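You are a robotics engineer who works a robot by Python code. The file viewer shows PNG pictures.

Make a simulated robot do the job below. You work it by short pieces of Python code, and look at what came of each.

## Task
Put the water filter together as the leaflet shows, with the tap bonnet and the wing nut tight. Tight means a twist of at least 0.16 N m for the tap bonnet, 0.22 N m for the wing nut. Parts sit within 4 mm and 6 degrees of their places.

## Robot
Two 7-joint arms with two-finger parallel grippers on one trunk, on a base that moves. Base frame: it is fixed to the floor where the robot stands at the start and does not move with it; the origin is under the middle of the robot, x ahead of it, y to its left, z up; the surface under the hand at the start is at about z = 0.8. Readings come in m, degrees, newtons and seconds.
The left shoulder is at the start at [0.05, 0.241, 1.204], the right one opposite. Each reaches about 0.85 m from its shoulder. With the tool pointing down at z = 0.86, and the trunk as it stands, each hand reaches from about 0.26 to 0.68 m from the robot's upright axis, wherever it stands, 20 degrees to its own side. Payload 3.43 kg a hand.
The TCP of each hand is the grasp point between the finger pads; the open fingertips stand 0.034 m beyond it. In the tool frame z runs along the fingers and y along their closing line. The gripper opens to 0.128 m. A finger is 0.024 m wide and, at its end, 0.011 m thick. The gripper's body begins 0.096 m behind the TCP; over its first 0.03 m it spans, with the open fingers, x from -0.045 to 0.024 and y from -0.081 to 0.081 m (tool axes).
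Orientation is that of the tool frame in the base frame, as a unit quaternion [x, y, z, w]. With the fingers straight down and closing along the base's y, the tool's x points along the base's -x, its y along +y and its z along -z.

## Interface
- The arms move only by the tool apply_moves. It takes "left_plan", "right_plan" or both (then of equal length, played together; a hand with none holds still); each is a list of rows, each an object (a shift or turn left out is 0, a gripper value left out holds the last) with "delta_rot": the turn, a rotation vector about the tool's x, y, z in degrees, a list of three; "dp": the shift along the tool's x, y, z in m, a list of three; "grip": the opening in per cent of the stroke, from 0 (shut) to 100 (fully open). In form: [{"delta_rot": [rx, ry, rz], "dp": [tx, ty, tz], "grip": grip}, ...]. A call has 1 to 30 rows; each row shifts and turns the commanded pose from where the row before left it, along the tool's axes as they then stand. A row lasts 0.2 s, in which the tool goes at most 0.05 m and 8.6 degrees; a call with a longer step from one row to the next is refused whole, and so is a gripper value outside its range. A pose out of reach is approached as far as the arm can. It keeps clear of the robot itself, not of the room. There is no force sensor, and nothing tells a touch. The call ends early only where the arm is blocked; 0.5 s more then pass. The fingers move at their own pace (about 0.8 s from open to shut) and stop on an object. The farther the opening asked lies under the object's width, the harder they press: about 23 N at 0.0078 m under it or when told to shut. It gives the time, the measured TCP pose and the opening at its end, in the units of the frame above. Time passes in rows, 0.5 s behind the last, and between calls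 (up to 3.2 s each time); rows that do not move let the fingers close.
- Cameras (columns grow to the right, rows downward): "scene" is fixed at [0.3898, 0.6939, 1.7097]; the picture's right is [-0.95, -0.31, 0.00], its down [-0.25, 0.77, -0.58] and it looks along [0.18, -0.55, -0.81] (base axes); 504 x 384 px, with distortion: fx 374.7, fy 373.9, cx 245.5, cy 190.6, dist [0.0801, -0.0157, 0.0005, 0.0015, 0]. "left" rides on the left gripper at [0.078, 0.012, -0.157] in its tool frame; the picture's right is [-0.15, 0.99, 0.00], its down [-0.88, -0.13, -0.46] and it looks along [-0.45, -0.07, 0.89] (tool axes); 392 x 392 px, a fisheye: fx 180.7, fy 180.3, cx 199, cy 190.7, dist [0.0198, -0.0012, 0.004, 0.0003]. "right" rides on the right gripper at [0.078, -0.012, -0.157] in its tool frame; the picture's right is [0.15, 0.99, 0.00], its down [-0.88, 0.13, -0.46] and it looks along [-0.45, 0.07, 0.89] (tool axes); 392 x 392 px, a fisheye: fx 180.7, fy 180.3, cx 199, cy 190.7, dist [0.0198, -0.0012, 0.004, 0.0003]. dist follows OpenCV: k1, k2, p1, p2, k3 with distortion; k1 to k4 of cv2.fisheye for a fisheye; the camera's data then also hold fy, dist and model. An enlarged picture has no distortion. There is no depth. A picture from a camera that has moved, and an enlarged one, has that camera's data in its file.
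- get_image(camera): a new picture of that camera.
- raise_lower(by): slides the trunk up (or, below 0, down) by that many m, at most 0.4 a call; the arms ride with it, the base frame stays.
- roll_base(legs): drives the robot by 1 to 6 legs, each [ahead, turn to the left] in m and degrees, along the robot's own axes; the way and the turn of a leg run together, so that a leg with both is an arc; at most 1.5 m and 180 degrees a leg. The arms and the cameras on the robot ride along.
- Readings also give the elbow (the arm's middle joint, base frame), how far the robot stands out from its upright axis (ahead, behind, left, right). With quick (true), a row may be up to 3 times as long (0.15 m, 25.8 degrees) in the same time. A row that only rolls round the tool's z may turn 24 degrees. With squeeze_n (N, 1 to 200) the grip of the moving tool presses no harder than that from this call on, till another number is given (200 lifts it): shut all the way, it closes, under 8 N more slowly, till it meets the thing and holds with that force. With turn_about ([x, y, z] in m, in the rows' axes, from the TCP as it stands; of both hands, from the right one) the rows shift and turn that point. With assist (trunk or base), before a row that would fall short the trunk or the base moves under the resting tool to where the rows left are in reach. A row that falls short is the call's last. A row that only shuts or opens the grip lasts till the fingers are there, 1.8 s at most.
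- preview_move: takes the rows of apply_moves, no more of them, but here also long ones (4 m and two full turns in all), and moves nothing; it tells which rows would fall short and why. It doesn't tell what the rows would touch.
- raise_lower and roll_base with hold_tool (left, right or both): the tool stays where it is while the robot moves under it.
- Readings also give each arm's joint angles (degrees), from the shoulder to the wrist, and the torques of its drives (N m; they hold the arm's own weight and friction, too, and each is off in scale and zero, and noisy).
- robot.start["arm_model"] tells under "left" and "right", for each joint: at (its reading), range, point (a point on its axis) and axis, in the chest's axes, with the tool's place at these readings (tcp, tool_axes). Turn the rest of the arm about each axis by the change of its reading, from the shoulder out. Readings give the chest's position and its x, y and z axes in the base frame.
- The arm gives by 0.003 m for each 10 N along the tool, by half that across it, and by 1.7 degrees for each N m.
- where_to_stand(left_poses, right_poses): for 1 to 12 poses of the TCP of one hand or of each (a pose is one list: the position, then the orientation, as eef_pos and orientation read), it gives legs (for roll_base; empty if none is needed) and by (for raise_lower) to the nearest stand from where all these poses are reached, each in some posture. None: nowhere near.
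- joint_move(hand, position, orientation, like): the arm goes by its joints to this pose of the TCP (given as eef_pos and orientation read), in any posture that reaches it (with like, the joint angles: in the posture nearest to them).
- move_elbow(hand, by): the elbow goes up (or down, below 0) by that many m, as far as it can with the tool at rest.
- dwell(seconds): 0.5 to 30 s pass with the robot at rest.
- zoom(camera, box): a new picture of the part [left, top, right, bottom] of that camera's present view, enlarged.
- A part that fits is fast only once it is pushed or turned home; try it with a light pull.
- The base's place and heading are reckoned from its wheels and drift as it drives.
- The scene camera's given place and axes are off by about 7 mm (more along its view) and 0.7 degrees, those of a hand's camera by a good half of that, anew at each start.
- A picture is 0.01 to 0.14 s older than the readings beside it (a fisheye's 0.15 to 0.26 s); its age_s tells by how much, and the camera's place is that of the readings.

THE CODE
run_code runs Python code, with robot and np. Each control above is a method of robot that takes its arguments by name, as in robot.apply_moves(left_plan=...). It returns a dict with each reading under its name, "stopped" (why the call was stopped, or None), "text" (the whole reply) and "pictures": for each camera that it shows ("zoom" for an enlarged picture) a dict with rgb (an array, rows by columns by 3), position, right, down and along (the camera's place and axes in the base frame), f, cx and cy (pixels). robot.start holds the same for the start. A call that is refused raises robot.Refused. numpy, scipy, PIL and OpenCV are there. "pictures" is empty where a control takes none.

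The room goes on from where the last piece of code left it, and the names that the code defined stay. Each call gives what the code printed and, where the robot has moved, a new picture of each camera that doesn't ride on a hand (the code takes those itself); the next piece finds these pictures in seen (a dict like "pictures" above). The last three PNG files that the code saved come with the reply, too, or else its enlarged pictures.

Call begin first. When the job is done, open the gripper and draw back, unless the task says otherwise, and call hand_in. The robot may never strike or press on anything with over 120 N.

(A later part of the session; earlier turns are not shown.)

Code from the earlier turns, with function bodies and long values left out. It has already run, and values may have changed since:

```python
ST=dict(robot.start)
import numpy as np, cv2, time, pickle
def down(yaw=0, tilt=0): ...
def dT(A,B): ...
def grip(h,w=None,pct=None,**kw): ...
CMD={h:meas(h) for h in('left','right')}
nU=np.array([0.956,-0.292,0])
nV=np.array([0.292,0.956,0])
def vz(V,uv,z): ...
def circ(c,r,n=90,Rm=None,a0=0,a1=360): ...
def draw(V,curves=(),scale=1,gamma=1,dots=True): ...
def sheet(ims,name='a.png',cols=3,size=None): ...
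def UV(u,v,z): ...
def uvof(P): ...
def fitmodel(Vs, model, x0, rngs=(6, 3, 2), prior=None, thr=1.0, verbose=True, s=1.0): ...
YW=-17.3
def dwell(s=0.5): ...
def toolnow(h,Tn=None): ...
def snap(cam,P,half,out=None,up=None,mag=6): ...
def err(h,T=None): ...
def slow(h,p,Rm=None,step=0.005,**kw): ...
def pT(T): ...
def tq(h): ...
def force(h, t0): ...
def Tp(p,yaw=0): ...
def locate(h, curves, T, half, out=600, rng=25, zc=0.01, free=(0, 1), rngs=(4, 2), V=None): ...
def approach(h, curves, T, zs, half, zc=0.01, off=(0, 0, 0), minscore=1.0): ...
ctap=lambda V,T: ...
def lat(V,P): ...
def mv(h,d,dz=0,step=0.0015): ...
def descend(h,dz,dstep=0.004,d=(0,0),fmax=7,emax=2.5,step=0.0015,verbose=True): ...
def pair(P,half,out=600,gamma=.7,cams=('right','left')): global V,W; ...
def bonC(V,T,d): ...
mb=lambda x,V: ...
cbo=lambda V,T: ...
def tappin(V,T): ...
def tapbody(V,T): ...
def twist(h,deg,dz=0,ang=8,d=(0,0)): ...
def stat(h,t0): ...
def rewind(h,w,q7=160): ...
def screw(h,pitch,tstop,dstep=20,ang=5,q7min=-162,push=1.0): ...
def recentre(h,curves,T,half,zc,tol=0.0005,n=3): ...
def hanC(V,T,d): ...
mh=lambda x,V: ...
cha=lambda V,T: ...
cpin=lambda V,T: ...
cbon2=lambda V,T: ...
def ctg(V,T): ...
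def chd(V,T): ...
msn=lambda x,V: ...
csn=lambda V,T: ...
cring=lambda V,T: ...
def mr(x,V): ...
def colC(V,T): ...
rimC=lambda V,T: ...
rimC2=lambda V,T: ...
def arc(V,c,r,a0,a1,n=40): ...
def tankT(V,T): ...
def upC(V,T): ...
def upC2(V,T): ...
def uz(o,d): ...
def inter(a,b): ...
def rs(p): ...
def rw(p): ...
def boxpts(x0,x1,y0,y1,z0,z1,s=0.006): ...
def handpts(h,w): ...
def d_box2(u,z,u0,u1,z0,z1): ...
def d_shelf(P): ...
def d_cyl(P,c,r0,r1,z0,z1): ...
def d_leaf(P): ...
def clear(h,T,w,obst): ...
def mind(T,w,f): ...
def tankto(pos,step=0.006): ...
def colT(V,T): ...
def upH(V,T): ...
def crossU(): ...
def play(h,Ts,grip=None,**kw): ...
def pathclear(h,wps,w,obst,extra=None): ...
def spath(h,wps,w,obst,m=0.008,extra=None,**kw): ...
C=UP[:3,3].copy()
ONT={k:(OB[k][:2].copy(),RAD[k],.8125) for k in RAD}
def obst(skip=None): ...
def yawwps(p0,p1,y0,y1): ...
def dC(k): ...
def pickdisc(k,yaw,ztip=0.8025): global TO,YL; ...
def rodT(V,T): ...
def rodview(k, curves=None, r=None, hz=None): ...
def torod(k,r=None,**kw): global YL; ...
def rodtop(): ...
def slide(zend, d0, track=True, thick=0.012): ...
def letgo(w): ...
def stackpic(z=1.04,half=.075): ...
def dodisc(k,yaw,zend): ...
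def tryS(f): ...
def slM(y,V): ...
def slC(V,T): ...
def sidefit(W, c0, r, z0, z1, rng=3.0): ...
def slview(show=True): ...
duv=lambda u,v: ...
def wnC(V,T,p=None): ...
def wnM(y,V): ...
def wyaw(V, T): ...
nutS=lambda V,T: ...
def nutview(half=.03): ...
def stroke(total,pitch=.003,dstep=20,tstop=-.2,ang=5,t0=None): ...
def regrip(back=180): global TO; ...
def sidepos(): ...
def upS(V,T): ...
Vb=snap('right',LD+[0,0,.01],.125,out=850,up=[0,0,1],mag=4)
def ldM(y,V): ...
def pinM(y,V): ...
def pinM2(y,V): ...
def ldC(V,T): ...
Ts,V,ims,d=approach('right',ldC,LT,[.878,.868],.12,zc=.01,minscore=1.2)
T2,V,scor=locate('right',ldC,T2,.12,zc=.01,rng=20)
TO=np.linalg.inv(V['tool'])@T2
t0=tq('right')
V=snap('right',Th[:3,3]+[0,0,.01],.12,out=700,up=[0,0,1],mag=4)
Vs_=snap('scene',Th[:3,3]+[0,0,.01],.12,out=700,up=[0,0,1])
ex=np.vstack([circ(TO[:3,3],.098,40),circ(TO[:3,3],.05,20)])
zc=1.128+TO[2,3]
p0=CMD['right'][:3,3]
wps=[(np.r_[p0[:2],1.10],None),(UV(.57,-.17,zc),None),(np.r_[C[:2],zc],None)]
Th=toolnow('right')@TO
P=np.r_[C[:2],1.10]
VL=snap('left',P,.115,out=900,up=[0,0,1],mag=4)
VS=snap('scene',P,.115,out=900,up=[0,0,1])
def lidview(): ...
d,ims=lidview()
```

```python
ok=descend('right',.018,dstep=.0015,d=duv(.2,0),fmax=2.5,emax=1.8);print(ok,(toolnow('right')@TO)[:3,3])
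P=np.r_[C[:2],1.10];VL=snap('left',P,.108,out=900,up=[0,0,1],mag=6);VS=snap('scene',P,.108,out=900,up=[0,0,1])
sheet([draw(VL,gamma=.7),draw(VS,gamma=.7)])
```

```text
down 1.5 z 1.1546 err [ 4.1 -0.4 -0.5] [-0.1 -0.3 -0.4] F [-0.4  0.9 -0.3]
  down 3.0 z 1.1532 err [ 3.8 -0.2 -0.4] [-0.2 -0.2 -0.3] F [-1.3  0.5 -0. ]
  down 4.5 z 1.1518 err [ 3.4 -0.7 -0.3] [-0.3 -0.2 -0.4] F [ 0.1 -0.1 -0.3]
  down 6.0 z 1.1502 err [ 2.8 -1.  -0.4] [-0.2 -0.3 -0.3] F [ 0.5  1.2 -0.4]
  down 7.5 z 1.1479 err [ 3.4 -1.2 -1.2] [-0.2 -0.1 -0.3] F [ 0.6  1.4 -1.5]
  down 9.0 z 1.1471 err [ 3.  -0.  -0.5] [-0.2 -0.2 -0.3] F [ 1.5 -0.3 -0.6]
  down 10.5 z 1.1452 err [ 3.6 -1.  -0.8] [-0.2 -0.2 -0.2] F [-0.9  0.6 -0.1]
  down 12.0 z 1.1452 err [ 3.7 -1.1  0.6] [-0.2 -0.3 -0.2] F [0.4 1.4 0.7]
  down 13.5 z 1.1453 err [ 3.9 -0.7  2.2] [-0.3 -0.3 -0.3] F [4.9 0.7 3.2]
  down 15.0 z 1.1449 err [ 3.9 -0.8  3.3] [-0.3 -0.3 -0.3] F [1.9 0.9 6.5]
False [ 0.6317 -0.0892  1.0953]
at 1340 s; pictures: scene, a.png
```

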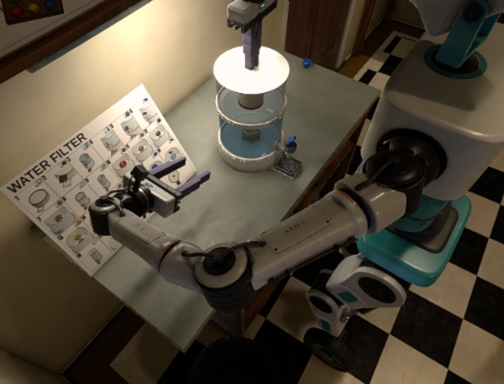

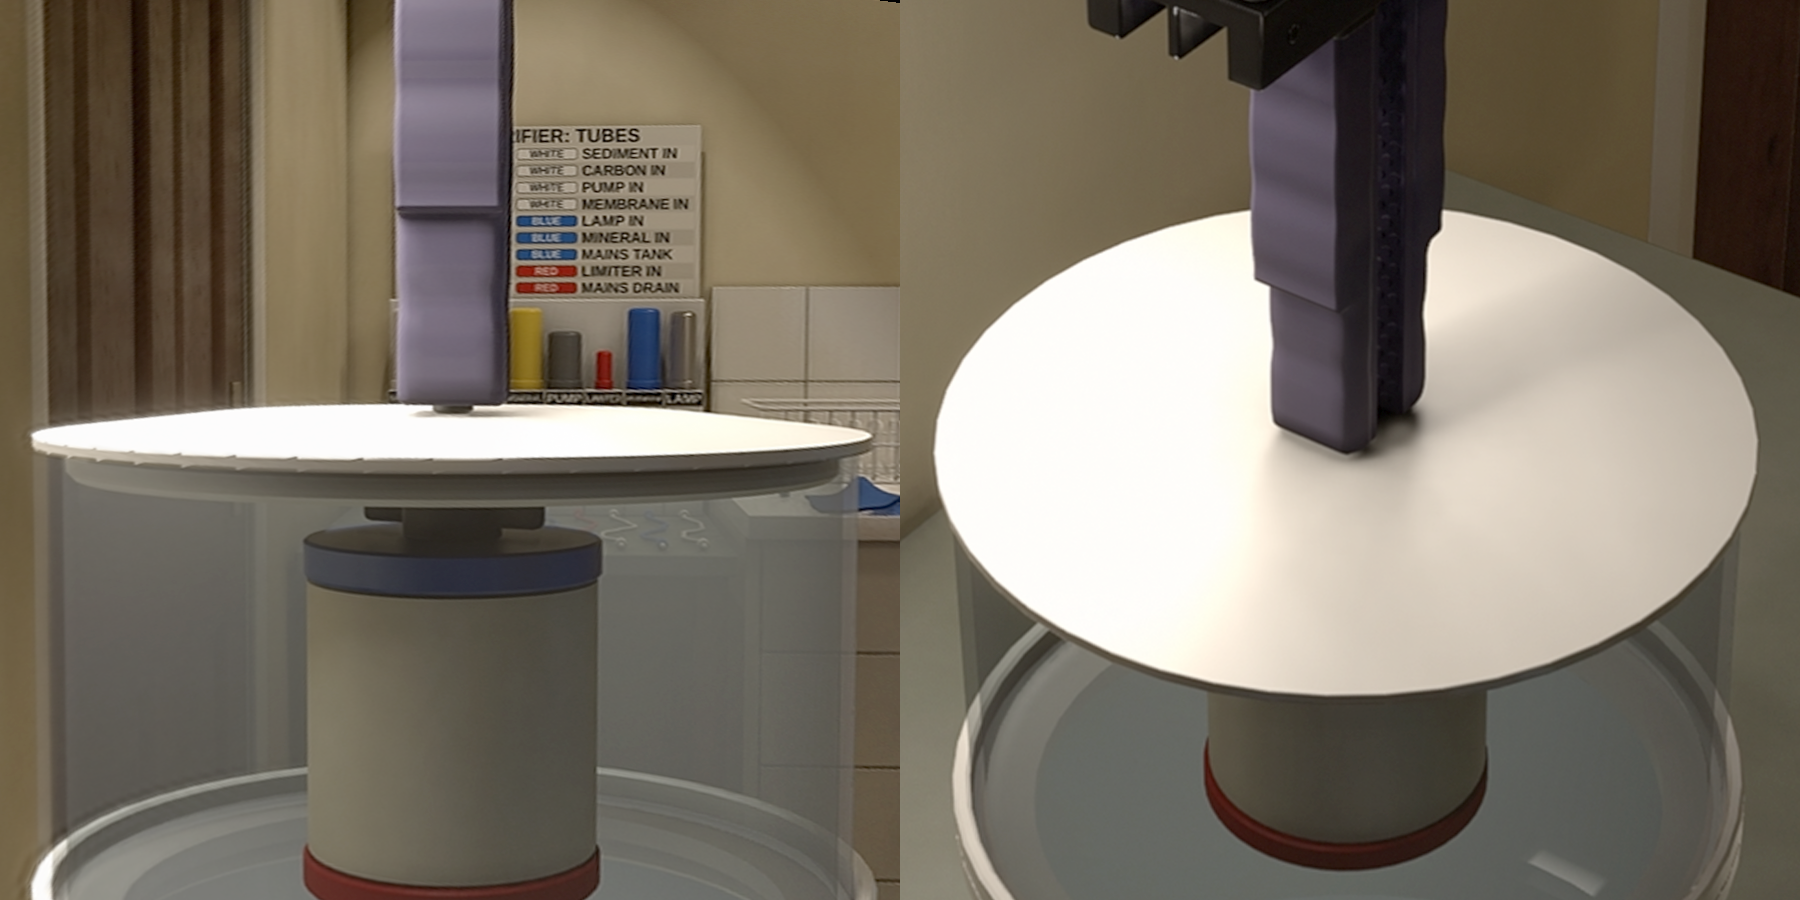

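```python
LID=toolnow('right')@TO
mv('right',[0,0],.003);grip('right',w=.045)
slow('right',CMD['right'][:3,3]+[0,0,.028],step=.006,quiet=True);dwell()
LID=Tp(LID[:3,3]);T2,V,scor=locate('right',ldC,LID,.12,zc=.01,rng=20);print(pT(T2),scor);LID=T2
VL=snap('left',np.r_[C[:2],1.115],.03,out=600,up=[0,0,1])
im=[draw(V,ldC(V,T2),gamma=.8),draw(VL,gamma=.8)]
def obst2(skip=None):
    o=obst(skip);o['lid']=lambda P:np.minimum(d_cyl(P,C,-1,.099,1.09,1.112),d_cyl(P,C,-1,.005,1.09,1.125));return o
KN0=np.array([.556,-.556,.8]);print(uvof(KN0))
wps=[(UV(.58,-.15,1.175),None),(UV(.60,-.30,1.0),None),(UV(.61,-.36,.92),None)]
spath('right',wps,.045,obst2(),step=.025,grip=.056/.128*100);dwell()
Va=snap('right',KN0+[0,0,.014],.04,out=600,up=[0,0,1])
sheet(im+[draw(Va,gamma=.7)],size=600)
```

```text
right width 0.0451
p [ 0.6308 -0.0894  1.0953] yaw -0.00 tilt [0. 0.] 3.6387237457066397
[ 0.6939 -0.3692  0.8   ]
right pos [ 0.4788 -0.5229  0.9198] yaw -17.5 z [-0.    -0.002 -1.   ] err mm [ 0.8 -0.6 -0.2] deg [-0.11  0.02 -0.19] w 0.0565 q [  94   66 -105   83  -87   78 -163]
at 1350 s; pictures: scene, a.png
```

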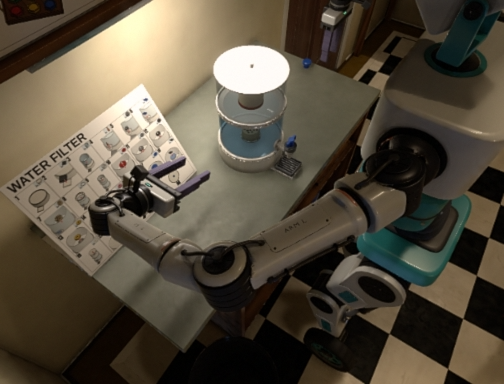

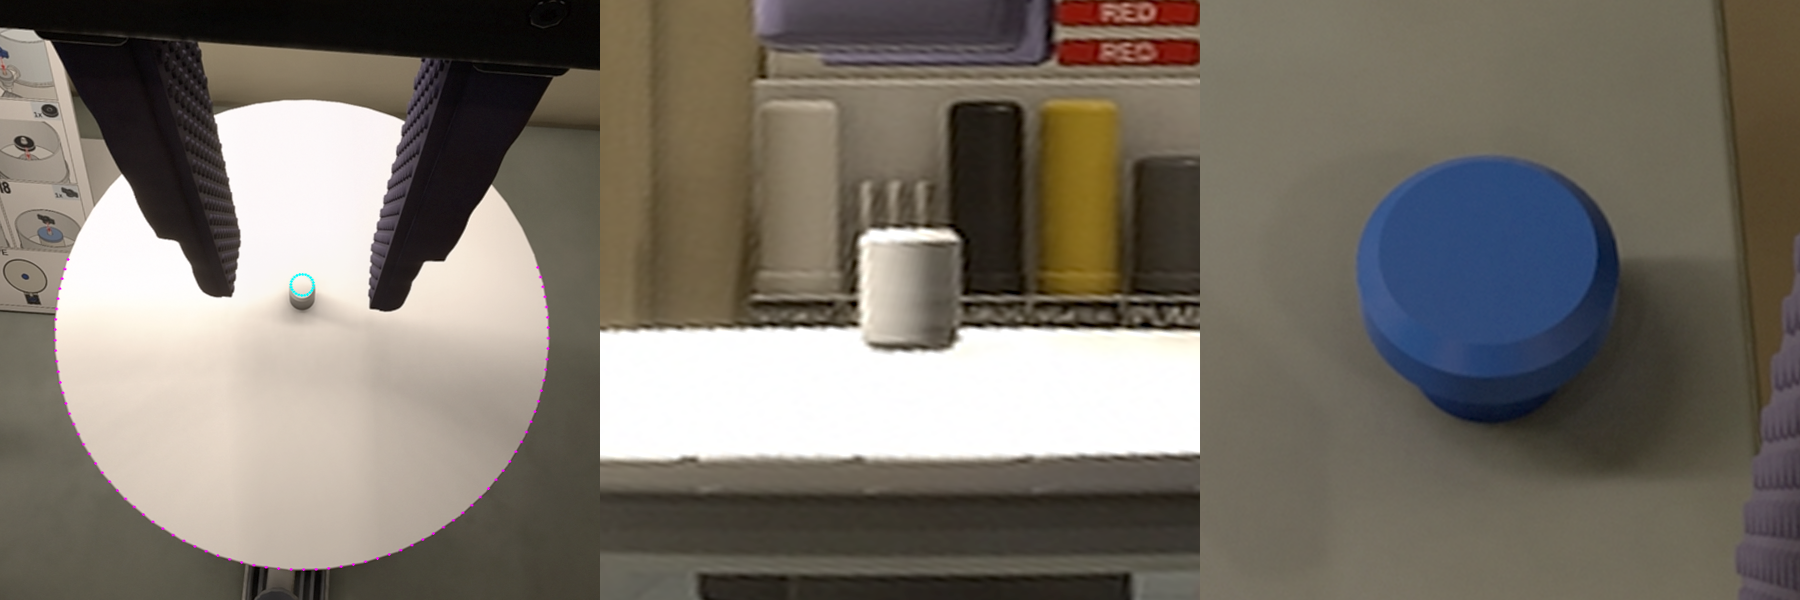

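```python
p=vz(Va,np.array([288.,252]),.828);print(p);KN=np.r_[p[:2],.8]
ONT['knob']=(KN[:2].copy(),.018,.83)
spath('right',[(UV(.63,-.36,.91),down(YW+40)),(np.r_[KN[:2],.895],None)],.056,obst2(),step=.01,ang=6);dwell()
Vb=snap('right',KN+[0,0,.018],.03,out=600,up=[0,0,1]);Vs_=snap('scene',KN+[0,0,.014],.03,out=600,up=[0,0,1])
sheet([draw(Va,gamma=.7),draw(Vb,gamma=.7),draw(Vs_,gamma=.7)],size=600)
```

```text
[ 0.5548 -0.5544  0.828 ]
Traceback (most recent call last):
  File "code163", line 3, in <module>
    spath('right',[(UV(.63,-.36,.91),down(YW+40)),(np.r_[KN[:2],.895],None)],.056,obst2(),step=.01,ang=6);dwell()
    ~~~~~^^^^^^^^^^^^^^^^^^^^^^^^^^^^^^^^^^^^^^^^^^^^^^^^^^^^^^^^^^^^^^^^^^^^^^^^^^^^^^^^^^^^^^^^^^^^^^^^
RuntimeError: right hand would fall short: row 1, 2 (row 1: joint 7 at its end (1 is at the shoulder); short by 0.018 m and 31.0 degrees; another posture of the arm reaches the last pose; with assist the robot looks for a place from which the rows are in reach)
at 1350 s; pictures: scene
```

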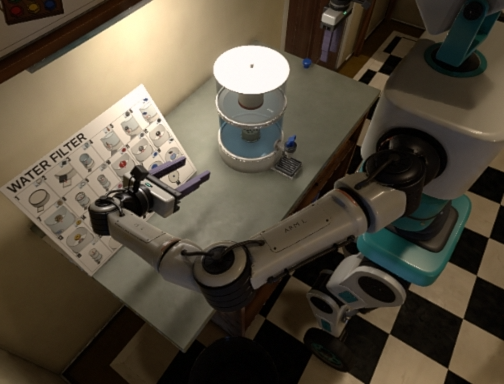

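```python
spath('right',[(UV(.63,-.36,.91),down(YW-35)),(np.r_[KN[:2],.895],None)],.056,obst2(),step=.01,ang=6);dwell()
Vb=snap('right',KN+[0,0,.018],.03,out=600,up=[0,0,1]);Vs_=snap('scene',KN+[0,0,.014],.03,out=600,up=[0,0,1])
sheet([draw(Va,gamma=.7),draw(Vb,gamma=.7),draw(Vs_,gamma=.7)],size=600)
```

```text
right pos [ 0.5588 -0.5565  0.8955] yaw -52.4 z [ 0.004  0.003 -1.   ] err mm [ 4.  -2.1  0.5] deg [ 0.16 -0.2  -0.06] w 0.0565 q [  87   48 -102   52  -83   77 -142]
at 1354 s; pictures: scene, a.png
```

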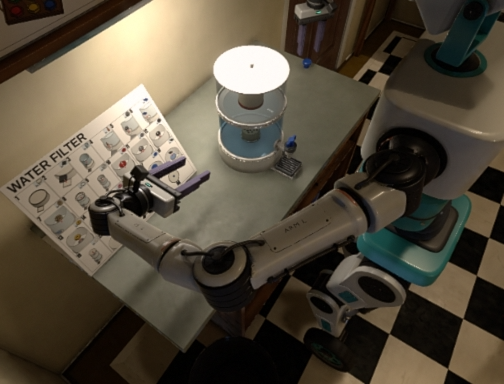

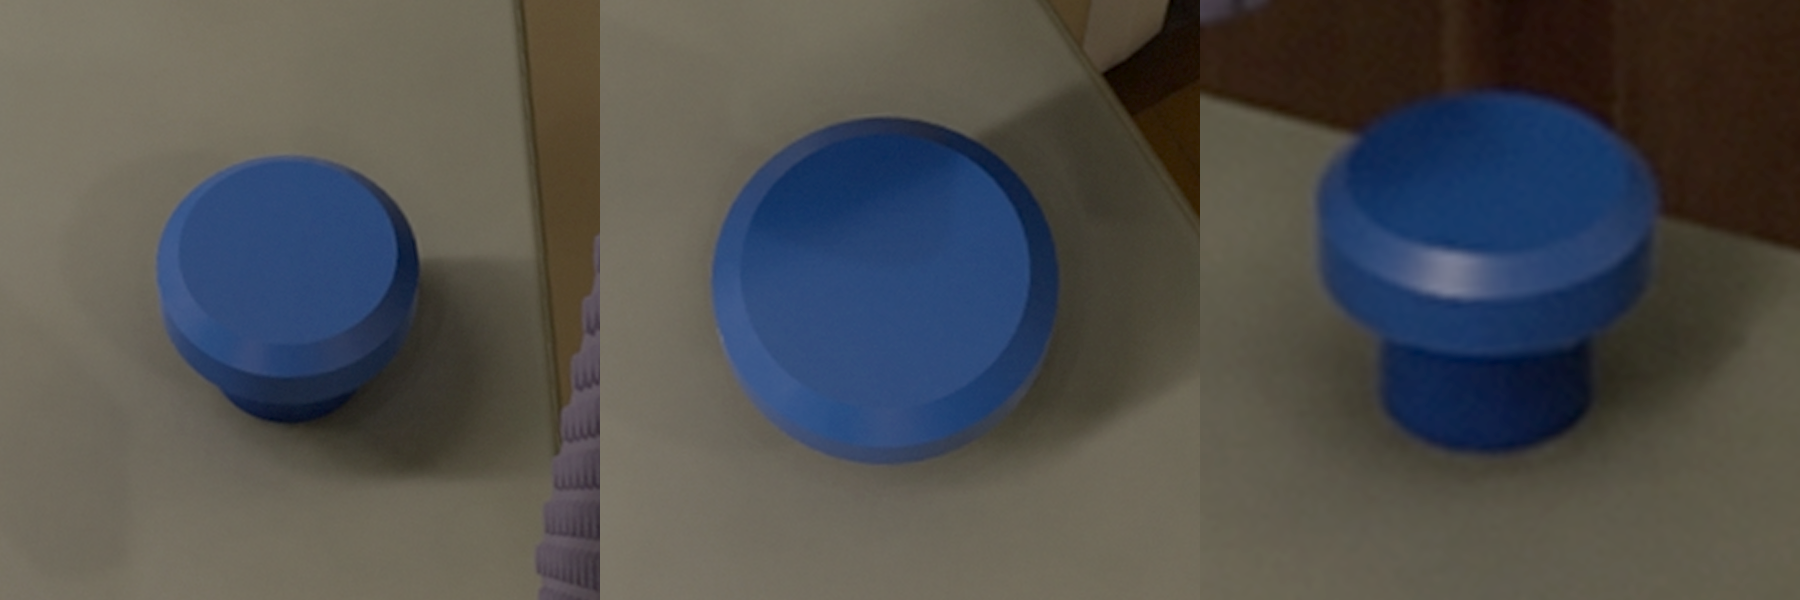

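```python
def knM(y,V):
    c=np.r_[KN[:2]+y[:2]/1000,.8];h=.028+y[2]/1000
    out=[arc(V,c+[0,0,h-.003],.017+y[3]/1000,90,270,40),arc(V,c+[0,0,h-.0105+y[4]/1000],.017+y[3]/1000,-70,70,30),circ(c+[0,0,h],.014,40)]
    if V is not Vb: out.append(arc(V,c+[0,0,.0005],.011,-60,60,20))
    return out
y=fitmodel([Va,Vb],knM,np.zeros(5),rngs=(12,8,4,3),thr=.4);print(y)
ims0=[draw(X_,knM(y,X_),gamma=.7) for X_ in(Va,Vb)]
KN=np.r_[KN[:2]+y[:2]/1000,.8];KH=.028+y[2]/1000;KR=.017+y[3]/1000;KB=KH-.0105+y[4]/1000
def knC(V,T):
    c=T[:3,3];z=T[:3,2]
    return [arc(V,c+z*(KH-.003),KR,125,235,30),arc(V,c+z*KB,KR,-55,55,30),circ(c+z*KH,.014,40)]
grip('right',w=.05)
Ts,V,ims,d=approach('right',knC,Tp(KN),[.878,.868],.03,zc=.022,minscore=1.2)
sheet(ims0+ims[-1:],size=600)
```

```text
fit [ 1.0039 -0.2424 -1.1564 -0.1194  0.268 ] res [['0.29/40', '0.33/30', '0.25/40', '1.21/20'], ['0.27/40', '0.22/30', '0.44/40']]
[ 1.0039 -0.2424 -1.1564 -0.1194  0.268 ]
right width 0.0502
  z 0.8774 part [ 0.5562 -0.5546  0.8   ] part-tool mm [-3.1  3.3] score 2.2
  z 0.8686 part [ 0.5562 -0.5546  0.8   ] part-tool mm [-0.1 -0. ] score 2.1
at 1358 s; pictures: scene, a.png
```

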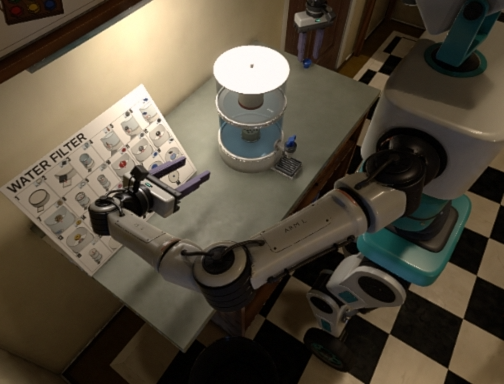

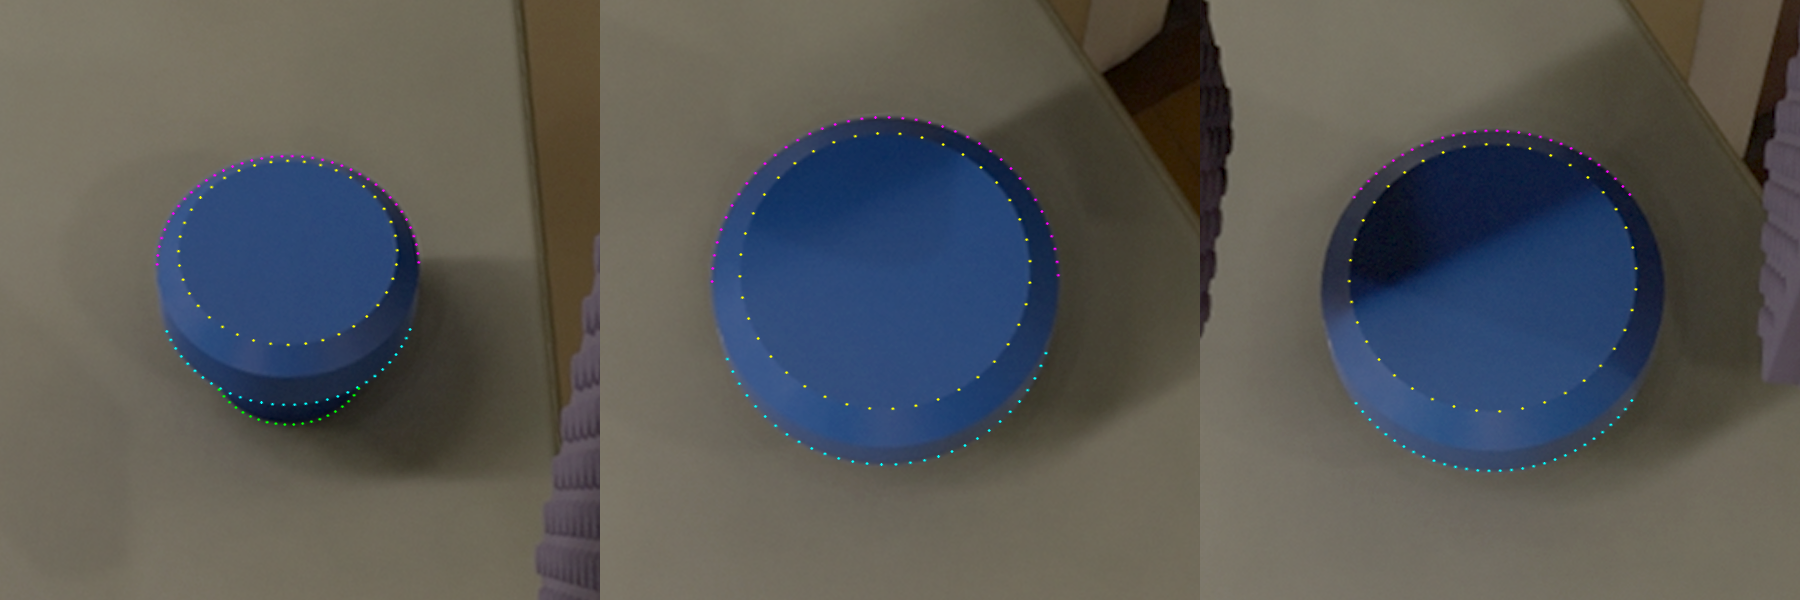

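```python
mv('right',d*.7,.8435-V['tool'][2,3],step=.003)
T2,V=recentre('right',knC,Ts,.03,.022,tol=.0004,n=4)
assert np.linalg.norm((T2[:3,3]-V['tool'][:3,3])[:2])<.0015
grip('right',w=.039);grip('right',pct=0);dwell();print(ST['right_width'],err('right'))
assert abs(ST['right_width']-.033)<.004
T2,V,scor=locate('right',knC,T2,.03,zc=.022,rng=20);TO=np.linalg.inv(V['tool'])@T2;im0=draw(V,knC(V,T2),gamma=.6)
slow('right',CMD['right'][:3,3]+[0,0,.03],step=.005,quiet=True);dwell()
Th=toolnow('right')@TO;T3,V,scor=locate('right',knC,Th,.03,zc=.022,rng=20);print('in hand',TO[:3,3],'slip',((T3-Th)[:2,3]*1000).round(2),'score %.1f'%scor,pT(Th))
ONT.pop('knob')
sheet([im0,draw(V,knC(V,T3),gamma=.6),draw(snap('scene',Th[:3,3]+[0,0,.014],.035,out=600,up=[0,0,1]),gamma=.6)],size=600)
```

```text
part [ 0.5559 -0.5549  0.8   ] part-tool [-1.4  0.2] tool z 0.8427 score 2.0
  part [ 0.5558 -0.5549  0.8   ] part-tool [0.4 0.3] tool z 0.8428 score 1.9
  part [ 0.5557 -0.555   0.8   ] part-tool [0.3 0.1] tool z 0.8428 score 1.9
right width 0.0393
right width 0.0325
0.0325 (array([ 3.4082, -2.6458, -0.1798]), array([ 0.0719, -0.1951,  0.1127]))
in hand [-0.0001 -0.0002  0.0428] slip [ 0.09 -0.  ] score 2.6 p [ 0.5555 -0.5549  0.8308] yaw -0.05 tilt [-0.06 -0.04]
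at 1366 s; pictures: scene, a.png
```

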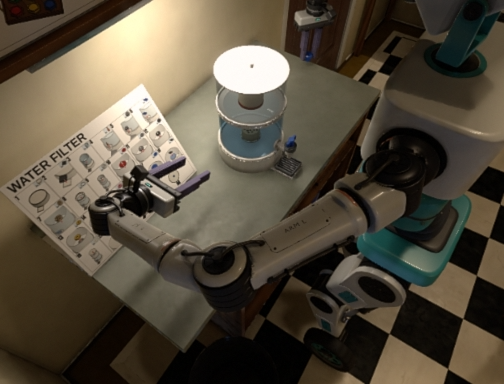

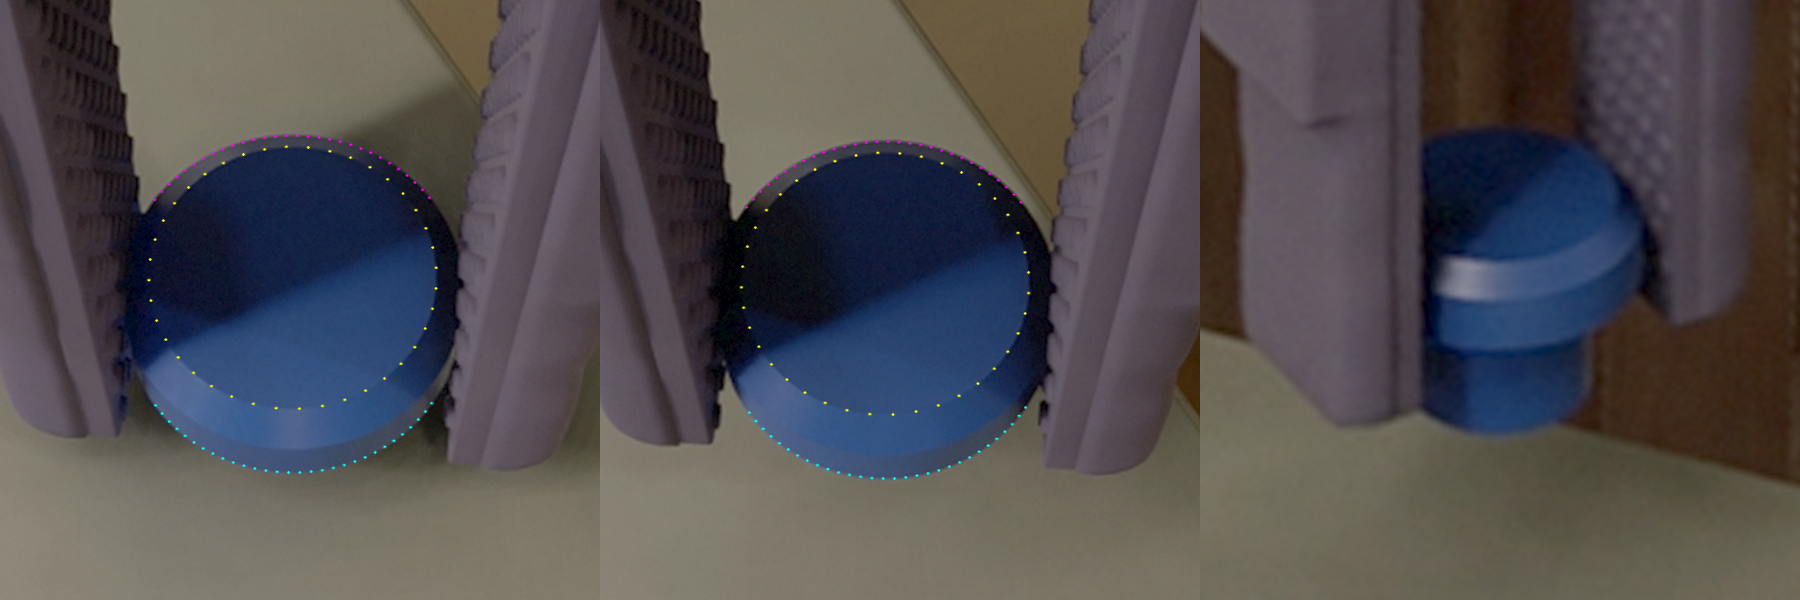

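```python
ex=circ(TO[:3,3],.012,12);zc=1.137+TO[2,3];PL=LID[:2,3]
wps=[(UV(.64,-.34,.96),None),(UV(.58,-.15,zc),down(YW)),(np.r_[PL,zc],None)]
spath('right',wps,.034,obst2(),extra=ex,step=.02);dwell()
Th=toolnow('right')@TO;mv('right',PL-Th[:2,3],1.127-Th[2,3],step=.002)
def knview():
    V=snap('right',np.r_[PL,1.105],.12,out=800,up=[0,0,1],mag=4);Th=V['tool']@TO;zb=Th[2,3]
    t,_,s=locate(None,lambda V,T:ldC(V,T)[:1],LID,0,V=V,zc=.01,rng=14,rngs=(3,2))
    V2=snap('right',Th[:3,3]+[0,0,.022],.03,out=600,up=[0,0,1]);a,_,s2=locate(None,knC,Th,0,V=V2,zc=.022,rng=10,rngs=(3,2))
    own=t[:2,3]-a[:2,3];n1=lat(V,np.r_[PL,1.11])
    VL=snap('left',np.r_[PL,1.125],.025,out=600,up=[0,0,1]);n2=lat(VL,np.r_[PL,1.11])
    sp,c1=sidefit(VL,PL,.005,1.1115,min(1.119,zb-.002),rng=4);sk,c2=sidefit(VL,PL,.0108,zb+.001,zb+.006,rng=5)
    VS=snap('scene',np.r_[PL,1.12],.025,out=600,up=[0,0,1])
    d=np.linalg.solve(np.array([n1,n2]),[n1@own,(sp-sk)/1000]);f=lambda d:(np.array([d@nU[:2],d@nV[:2]])*1000).round(1)
    print('  zb %.4f own uv'%zb,f(own),'s %.1f %.1f'%(s,s2),'side pin %.1f knob %.1f -> d uv'%(sp,sk),f(d))
    return d,[draw(V,ldC(V,t)[:1]+knC(V,a),gamma=.8),draw(VL,c1+c2,gamma=.7),draw(VS,gamma=.7)]
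d,ims=knview();sheet(ims,size=600)
```

```text
right pos [ 0.6368 -0.0912  1.1793] yaw -17.5 z [ 0.001 -0.004 -1.   ] err mm [ 6.  -1.8 -0.5] deg [-0.24 -0.08 -0.19] w 0.0325 q [ 117    1  -95   56  -65  102 -123]
  zb 1.1282 own uv [ 2.9 -0.7] s 4.3 4.1 side pin -0.4 knob 2.5 -> d uv [ 3.  -0.7]
at 1377 s; pictures: scene, a.png
```

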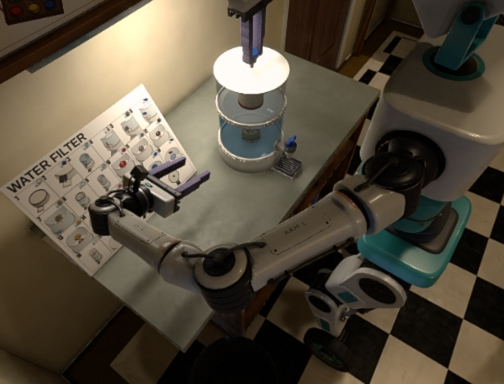

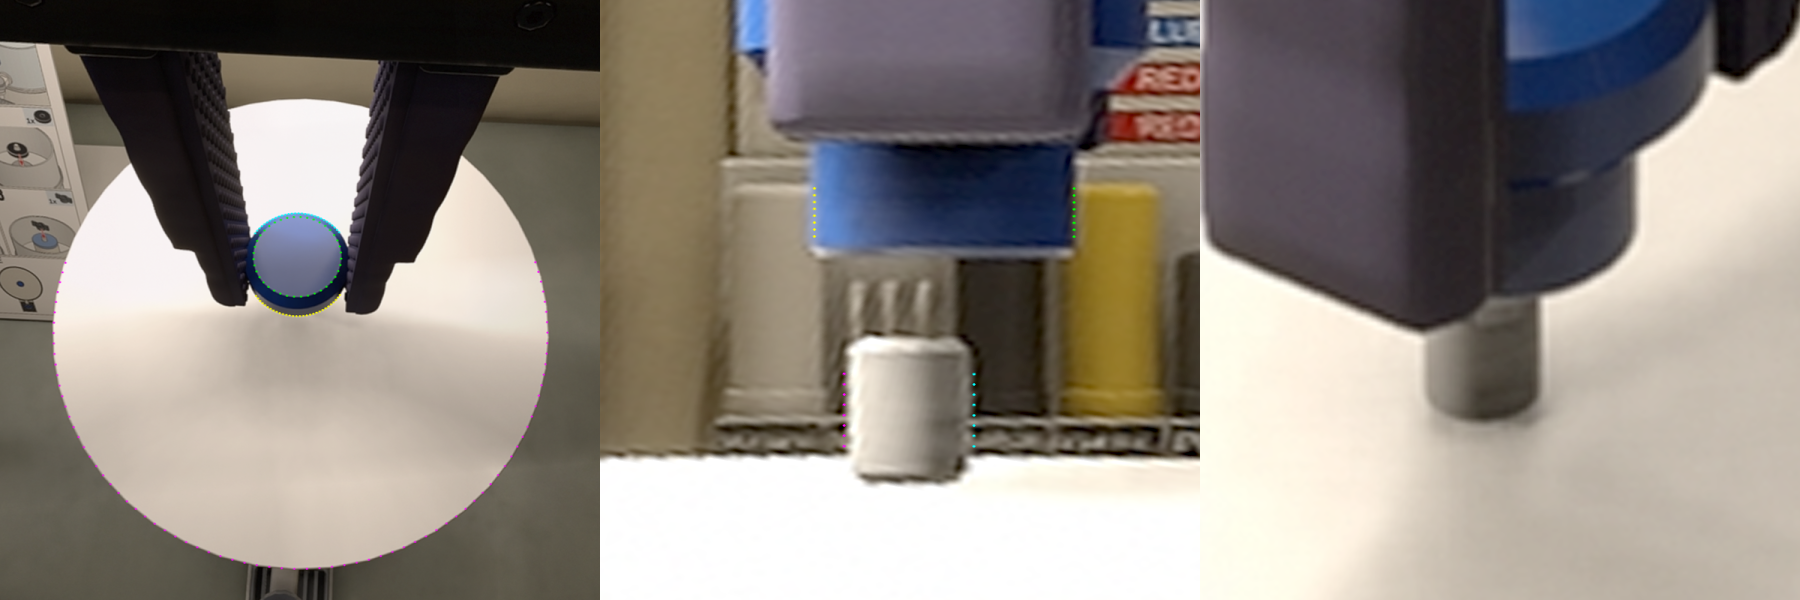

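```python
mv('right',d*.8,-.0045)
for i in range(4):
    d,ims=knview()
    if np.linalg.norm(d)<.0004: break
    mv('right',d*.75)
sheet(ims,size=600)
```

```text
zb 1.1241 own uv [-0.3  0.6] s 4.3 3.8 side pin -0.4 knob -0.1 -> d uv [0.3 0.6]
  zb 1.1238 own uv [-0.4 -0.9] s 4.4 3.9 side pin -0.4 knob -0.3 -> d uv [ 0.2 -0.9]
  zb 1.1231 own uv [-0.3  0.6] s 4.3 3.8 side pin -0.4 knob -0.1 -> d uv [0.3 0.6]
  zb 1.1232 own uv [-0.3  0.5] s 4.3 3.8 side pin -0.4 knob -0.1 -> d uv [0.3 0.5]
at 1382 s; pictures: scene, a.png
```

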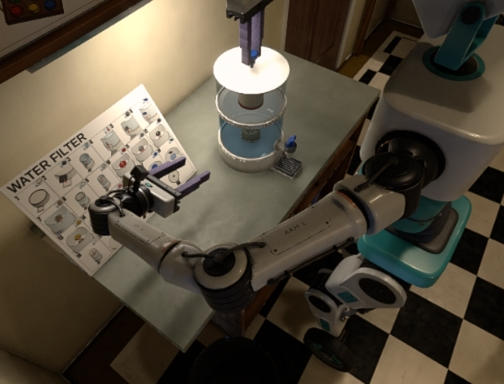

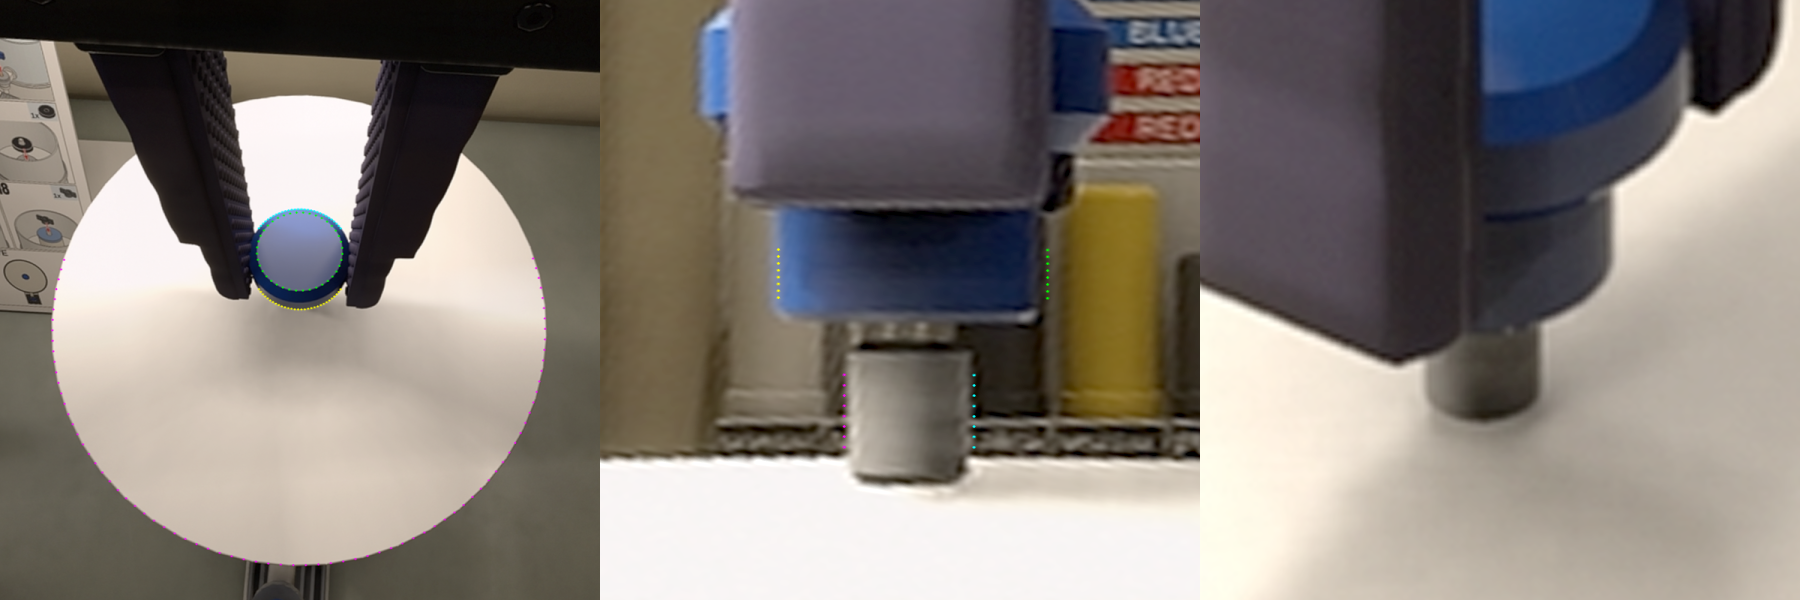

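```python
t0=tq('right')
ok=descend('right',.018,dstep=.0015,d=duv(-.3,-.2),fmax=3,emax=2);print(ok,(toolnow('right')@TO)[:3,3])
def knpic():
    return [draw(snap('left',np.r_[PL,1.122],.025,out=700,up=[0,0,1]),gamma=.8),draw(snap('scene',np.r_[PL,1.12],.03,out=700,up=[0,0,1]),gamma=.8)]
sheet(knpic())
```

```text
down 1.5 z 1.1647 err [ 4.1 -0.3  0.1] [-0.1 -0.1 -0.3] F [-0.3  0.3 -0.4]
  down 3.0 z 1.1633 err [ 4.4 -0.6  0.2] [-0.  -0.1 -0.2] F [-1.3 -0.5 -0.1]
  down 4.5 z 1.1623 err [ 3.3 -0.8  0.7] [-0.1  0.  -0.2] F [-2.2  0.8  1.9]
  down 6.0 z 1.1600 err [ 3.5 -1.1 -0.1] [-0.1 -0.1 -0.2] F [-1.4 -0.6 -0.2]
  down 7.5 z 1.1587 err [ 3.7 -0.8  0.1] [-0.1 -0.1 -0.3] F [ 0.1  0.4 -0.6]
  down 9.0 z 1.1576 err [ 3.7 -0.9  0.5] [-0.1 -0.2 -0.2] F [-1.2 -0.1  0.2]
  down 10.5 z 1.1554 err [ 3.6 -0.8 -0.2] [-0.2 -0.1 -0.3] F [-0.5 -1.   0.3]
  down 12.0 z 1.1538 err [ 3.2 -0.2 -0.3] [-0.2 -0.1 -0.2] F [-2.2 -2.7  0.5]
  down 13.5 z 1.1538 err [3.1 0.1 1.2] [-0.2 -0.1 -0.2] F [-2.  -1.4  0.1]
  down 15.0 z 1.1517 err [3.4 0.5 0.6] [-0.1 -0.1 -0.2] F [ 0.7 -0.6  0.6]
  down 16.5 z 1.1518 err [ 3.4 -0.3  2.3] [ 0.1 -0.3 -0.2] F [-0.3 -0.4  3.7]
False [ 0.6313 -0.0888  1.1091]
at 1393 s; pictures: scene, a.png
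```

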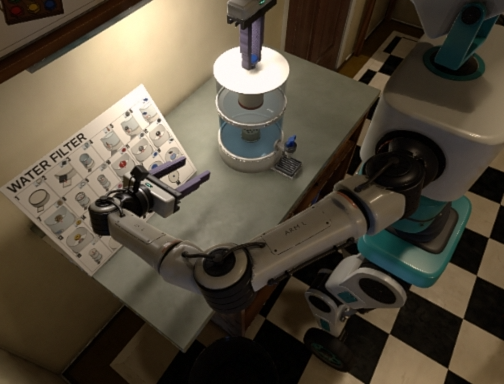

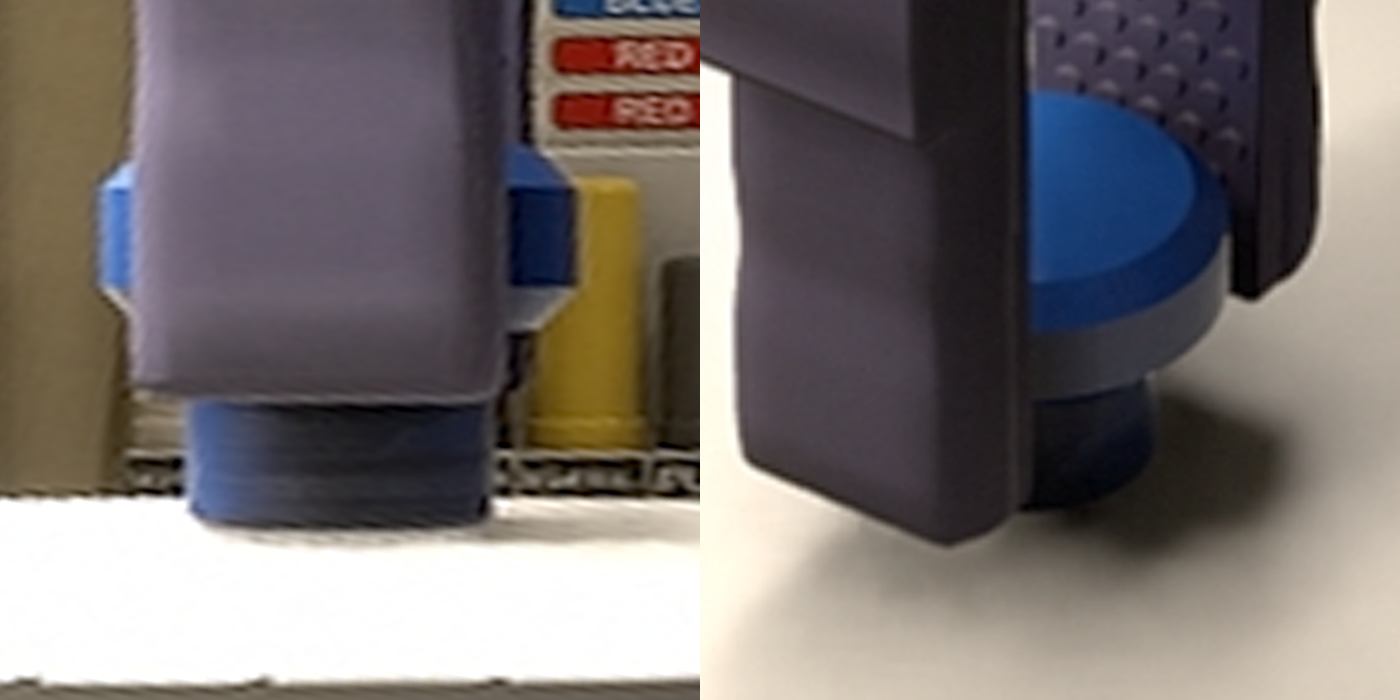

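```python
for i in range(6):
    mv('right',[0,0],-.0015);T=toolnow('right');e,a=dT(CMD['right'],T);F=force('right',t0);print('z %.4f'%T[2,3],e.round(1),F.round(1))
    if F[2]>20: break
sheet(knpic())
```

```text
z 1.1517 [ 4.4 -0.1  3.6] [ 2.9 -0.1  5.6]
z 1.1516 [3.9 0.  5. ] [ 5.3 -0.1  8. ]
z 1.1520 [4.  0.  6.9] [ 7.6  1.8 10.7]
z 1.1520 [3.8 0.1 8.4] [ 7.6  1.9 12.3]
z 1.1520 [ 4.  -0.   9.9] [11.4  2.6 15.1]
z 1.1520 [ 3.8 -0.1 11.4] [12.7  3.5 16.4]
at 1399 s; pictures: scene, a.png
```

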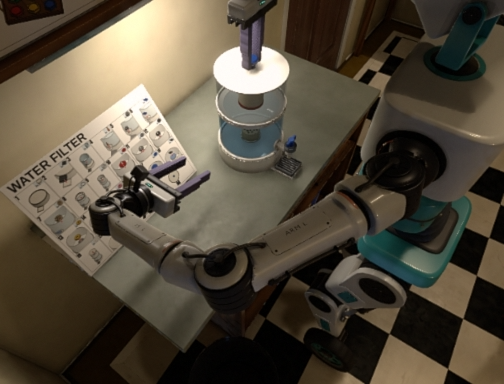

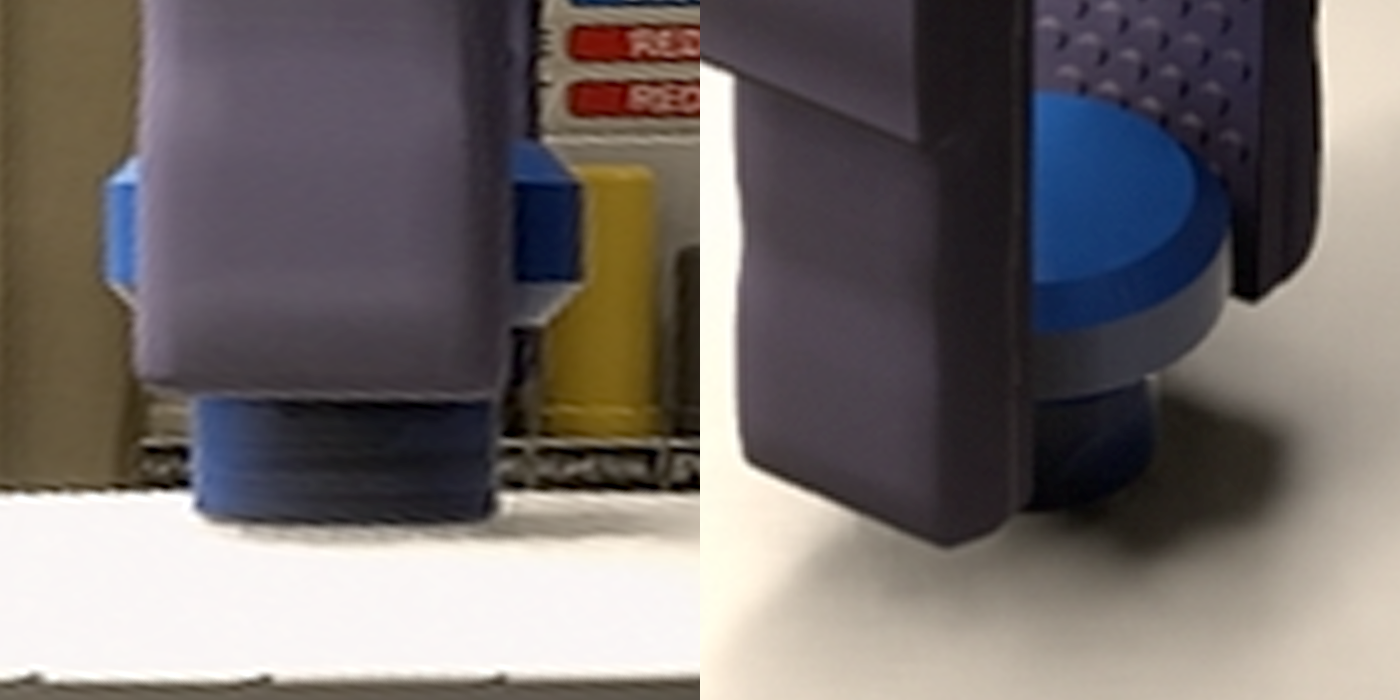

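```python
def rimpic():
    return [draw(snap('left',np.r_[PL,1.112],.11,out=900,up=[0,0,1],mag=6)).crop((0,330,900,560)) if hasattr(draw(snap('left',np.r_[PL,1.112],.11,out=90,up=[0,0,1],mag=1)),'crop') else draw(snap('left',np.r_[PL,1.112],.11,out=900,up=[0,0,1],mag=6))[330:560]]
mv('right',[0,0],.0105,step=.002);print(toolnow('right')[2,3],err('right'),force('right',t0))
def two(): return [draw(snap('left',np.r_[PL+nU[:2]*.085,1.103],.022,out=600,up=[0,0,1]),gamma=.8),draw(snap('left',np.r_[PL,1.115],.022,out=600,up=[0,0,1]),gamma=.8),draw(snap('left',np.r_[PL-nU[:2]*.085,1.103],.022,out=600,up=[0,0,1]),gamma=.8)]
A_=two();z0=toolnow('right')[2,3]
for i in range(5):
    mv('right',[0,0],.001,step=.001);z=toolnow('right')[2,3];print('lift %.1f'%((z-z0)*1000),err('right')[0].round(1),force('right',t0).round(1))
    if z-z0>.0017: break
B_=two();sheet(A_+B_)
```

```text
1.1515123015715854 (array([ 4.1272, -0.0065,  0.4164]), array([-0.0122, -0.1806, -0.2002])) [-0.5629 -0.9785  0.3333]
lift 0.8 [ 4.6 -0.5  0.2] [-1.6 -1.9 -1.6]
lift 1.9 [4.7 0.  0.3] [ 0.  -0.7 -1.3]
at 1403 s; pictures: scene, a.png
```

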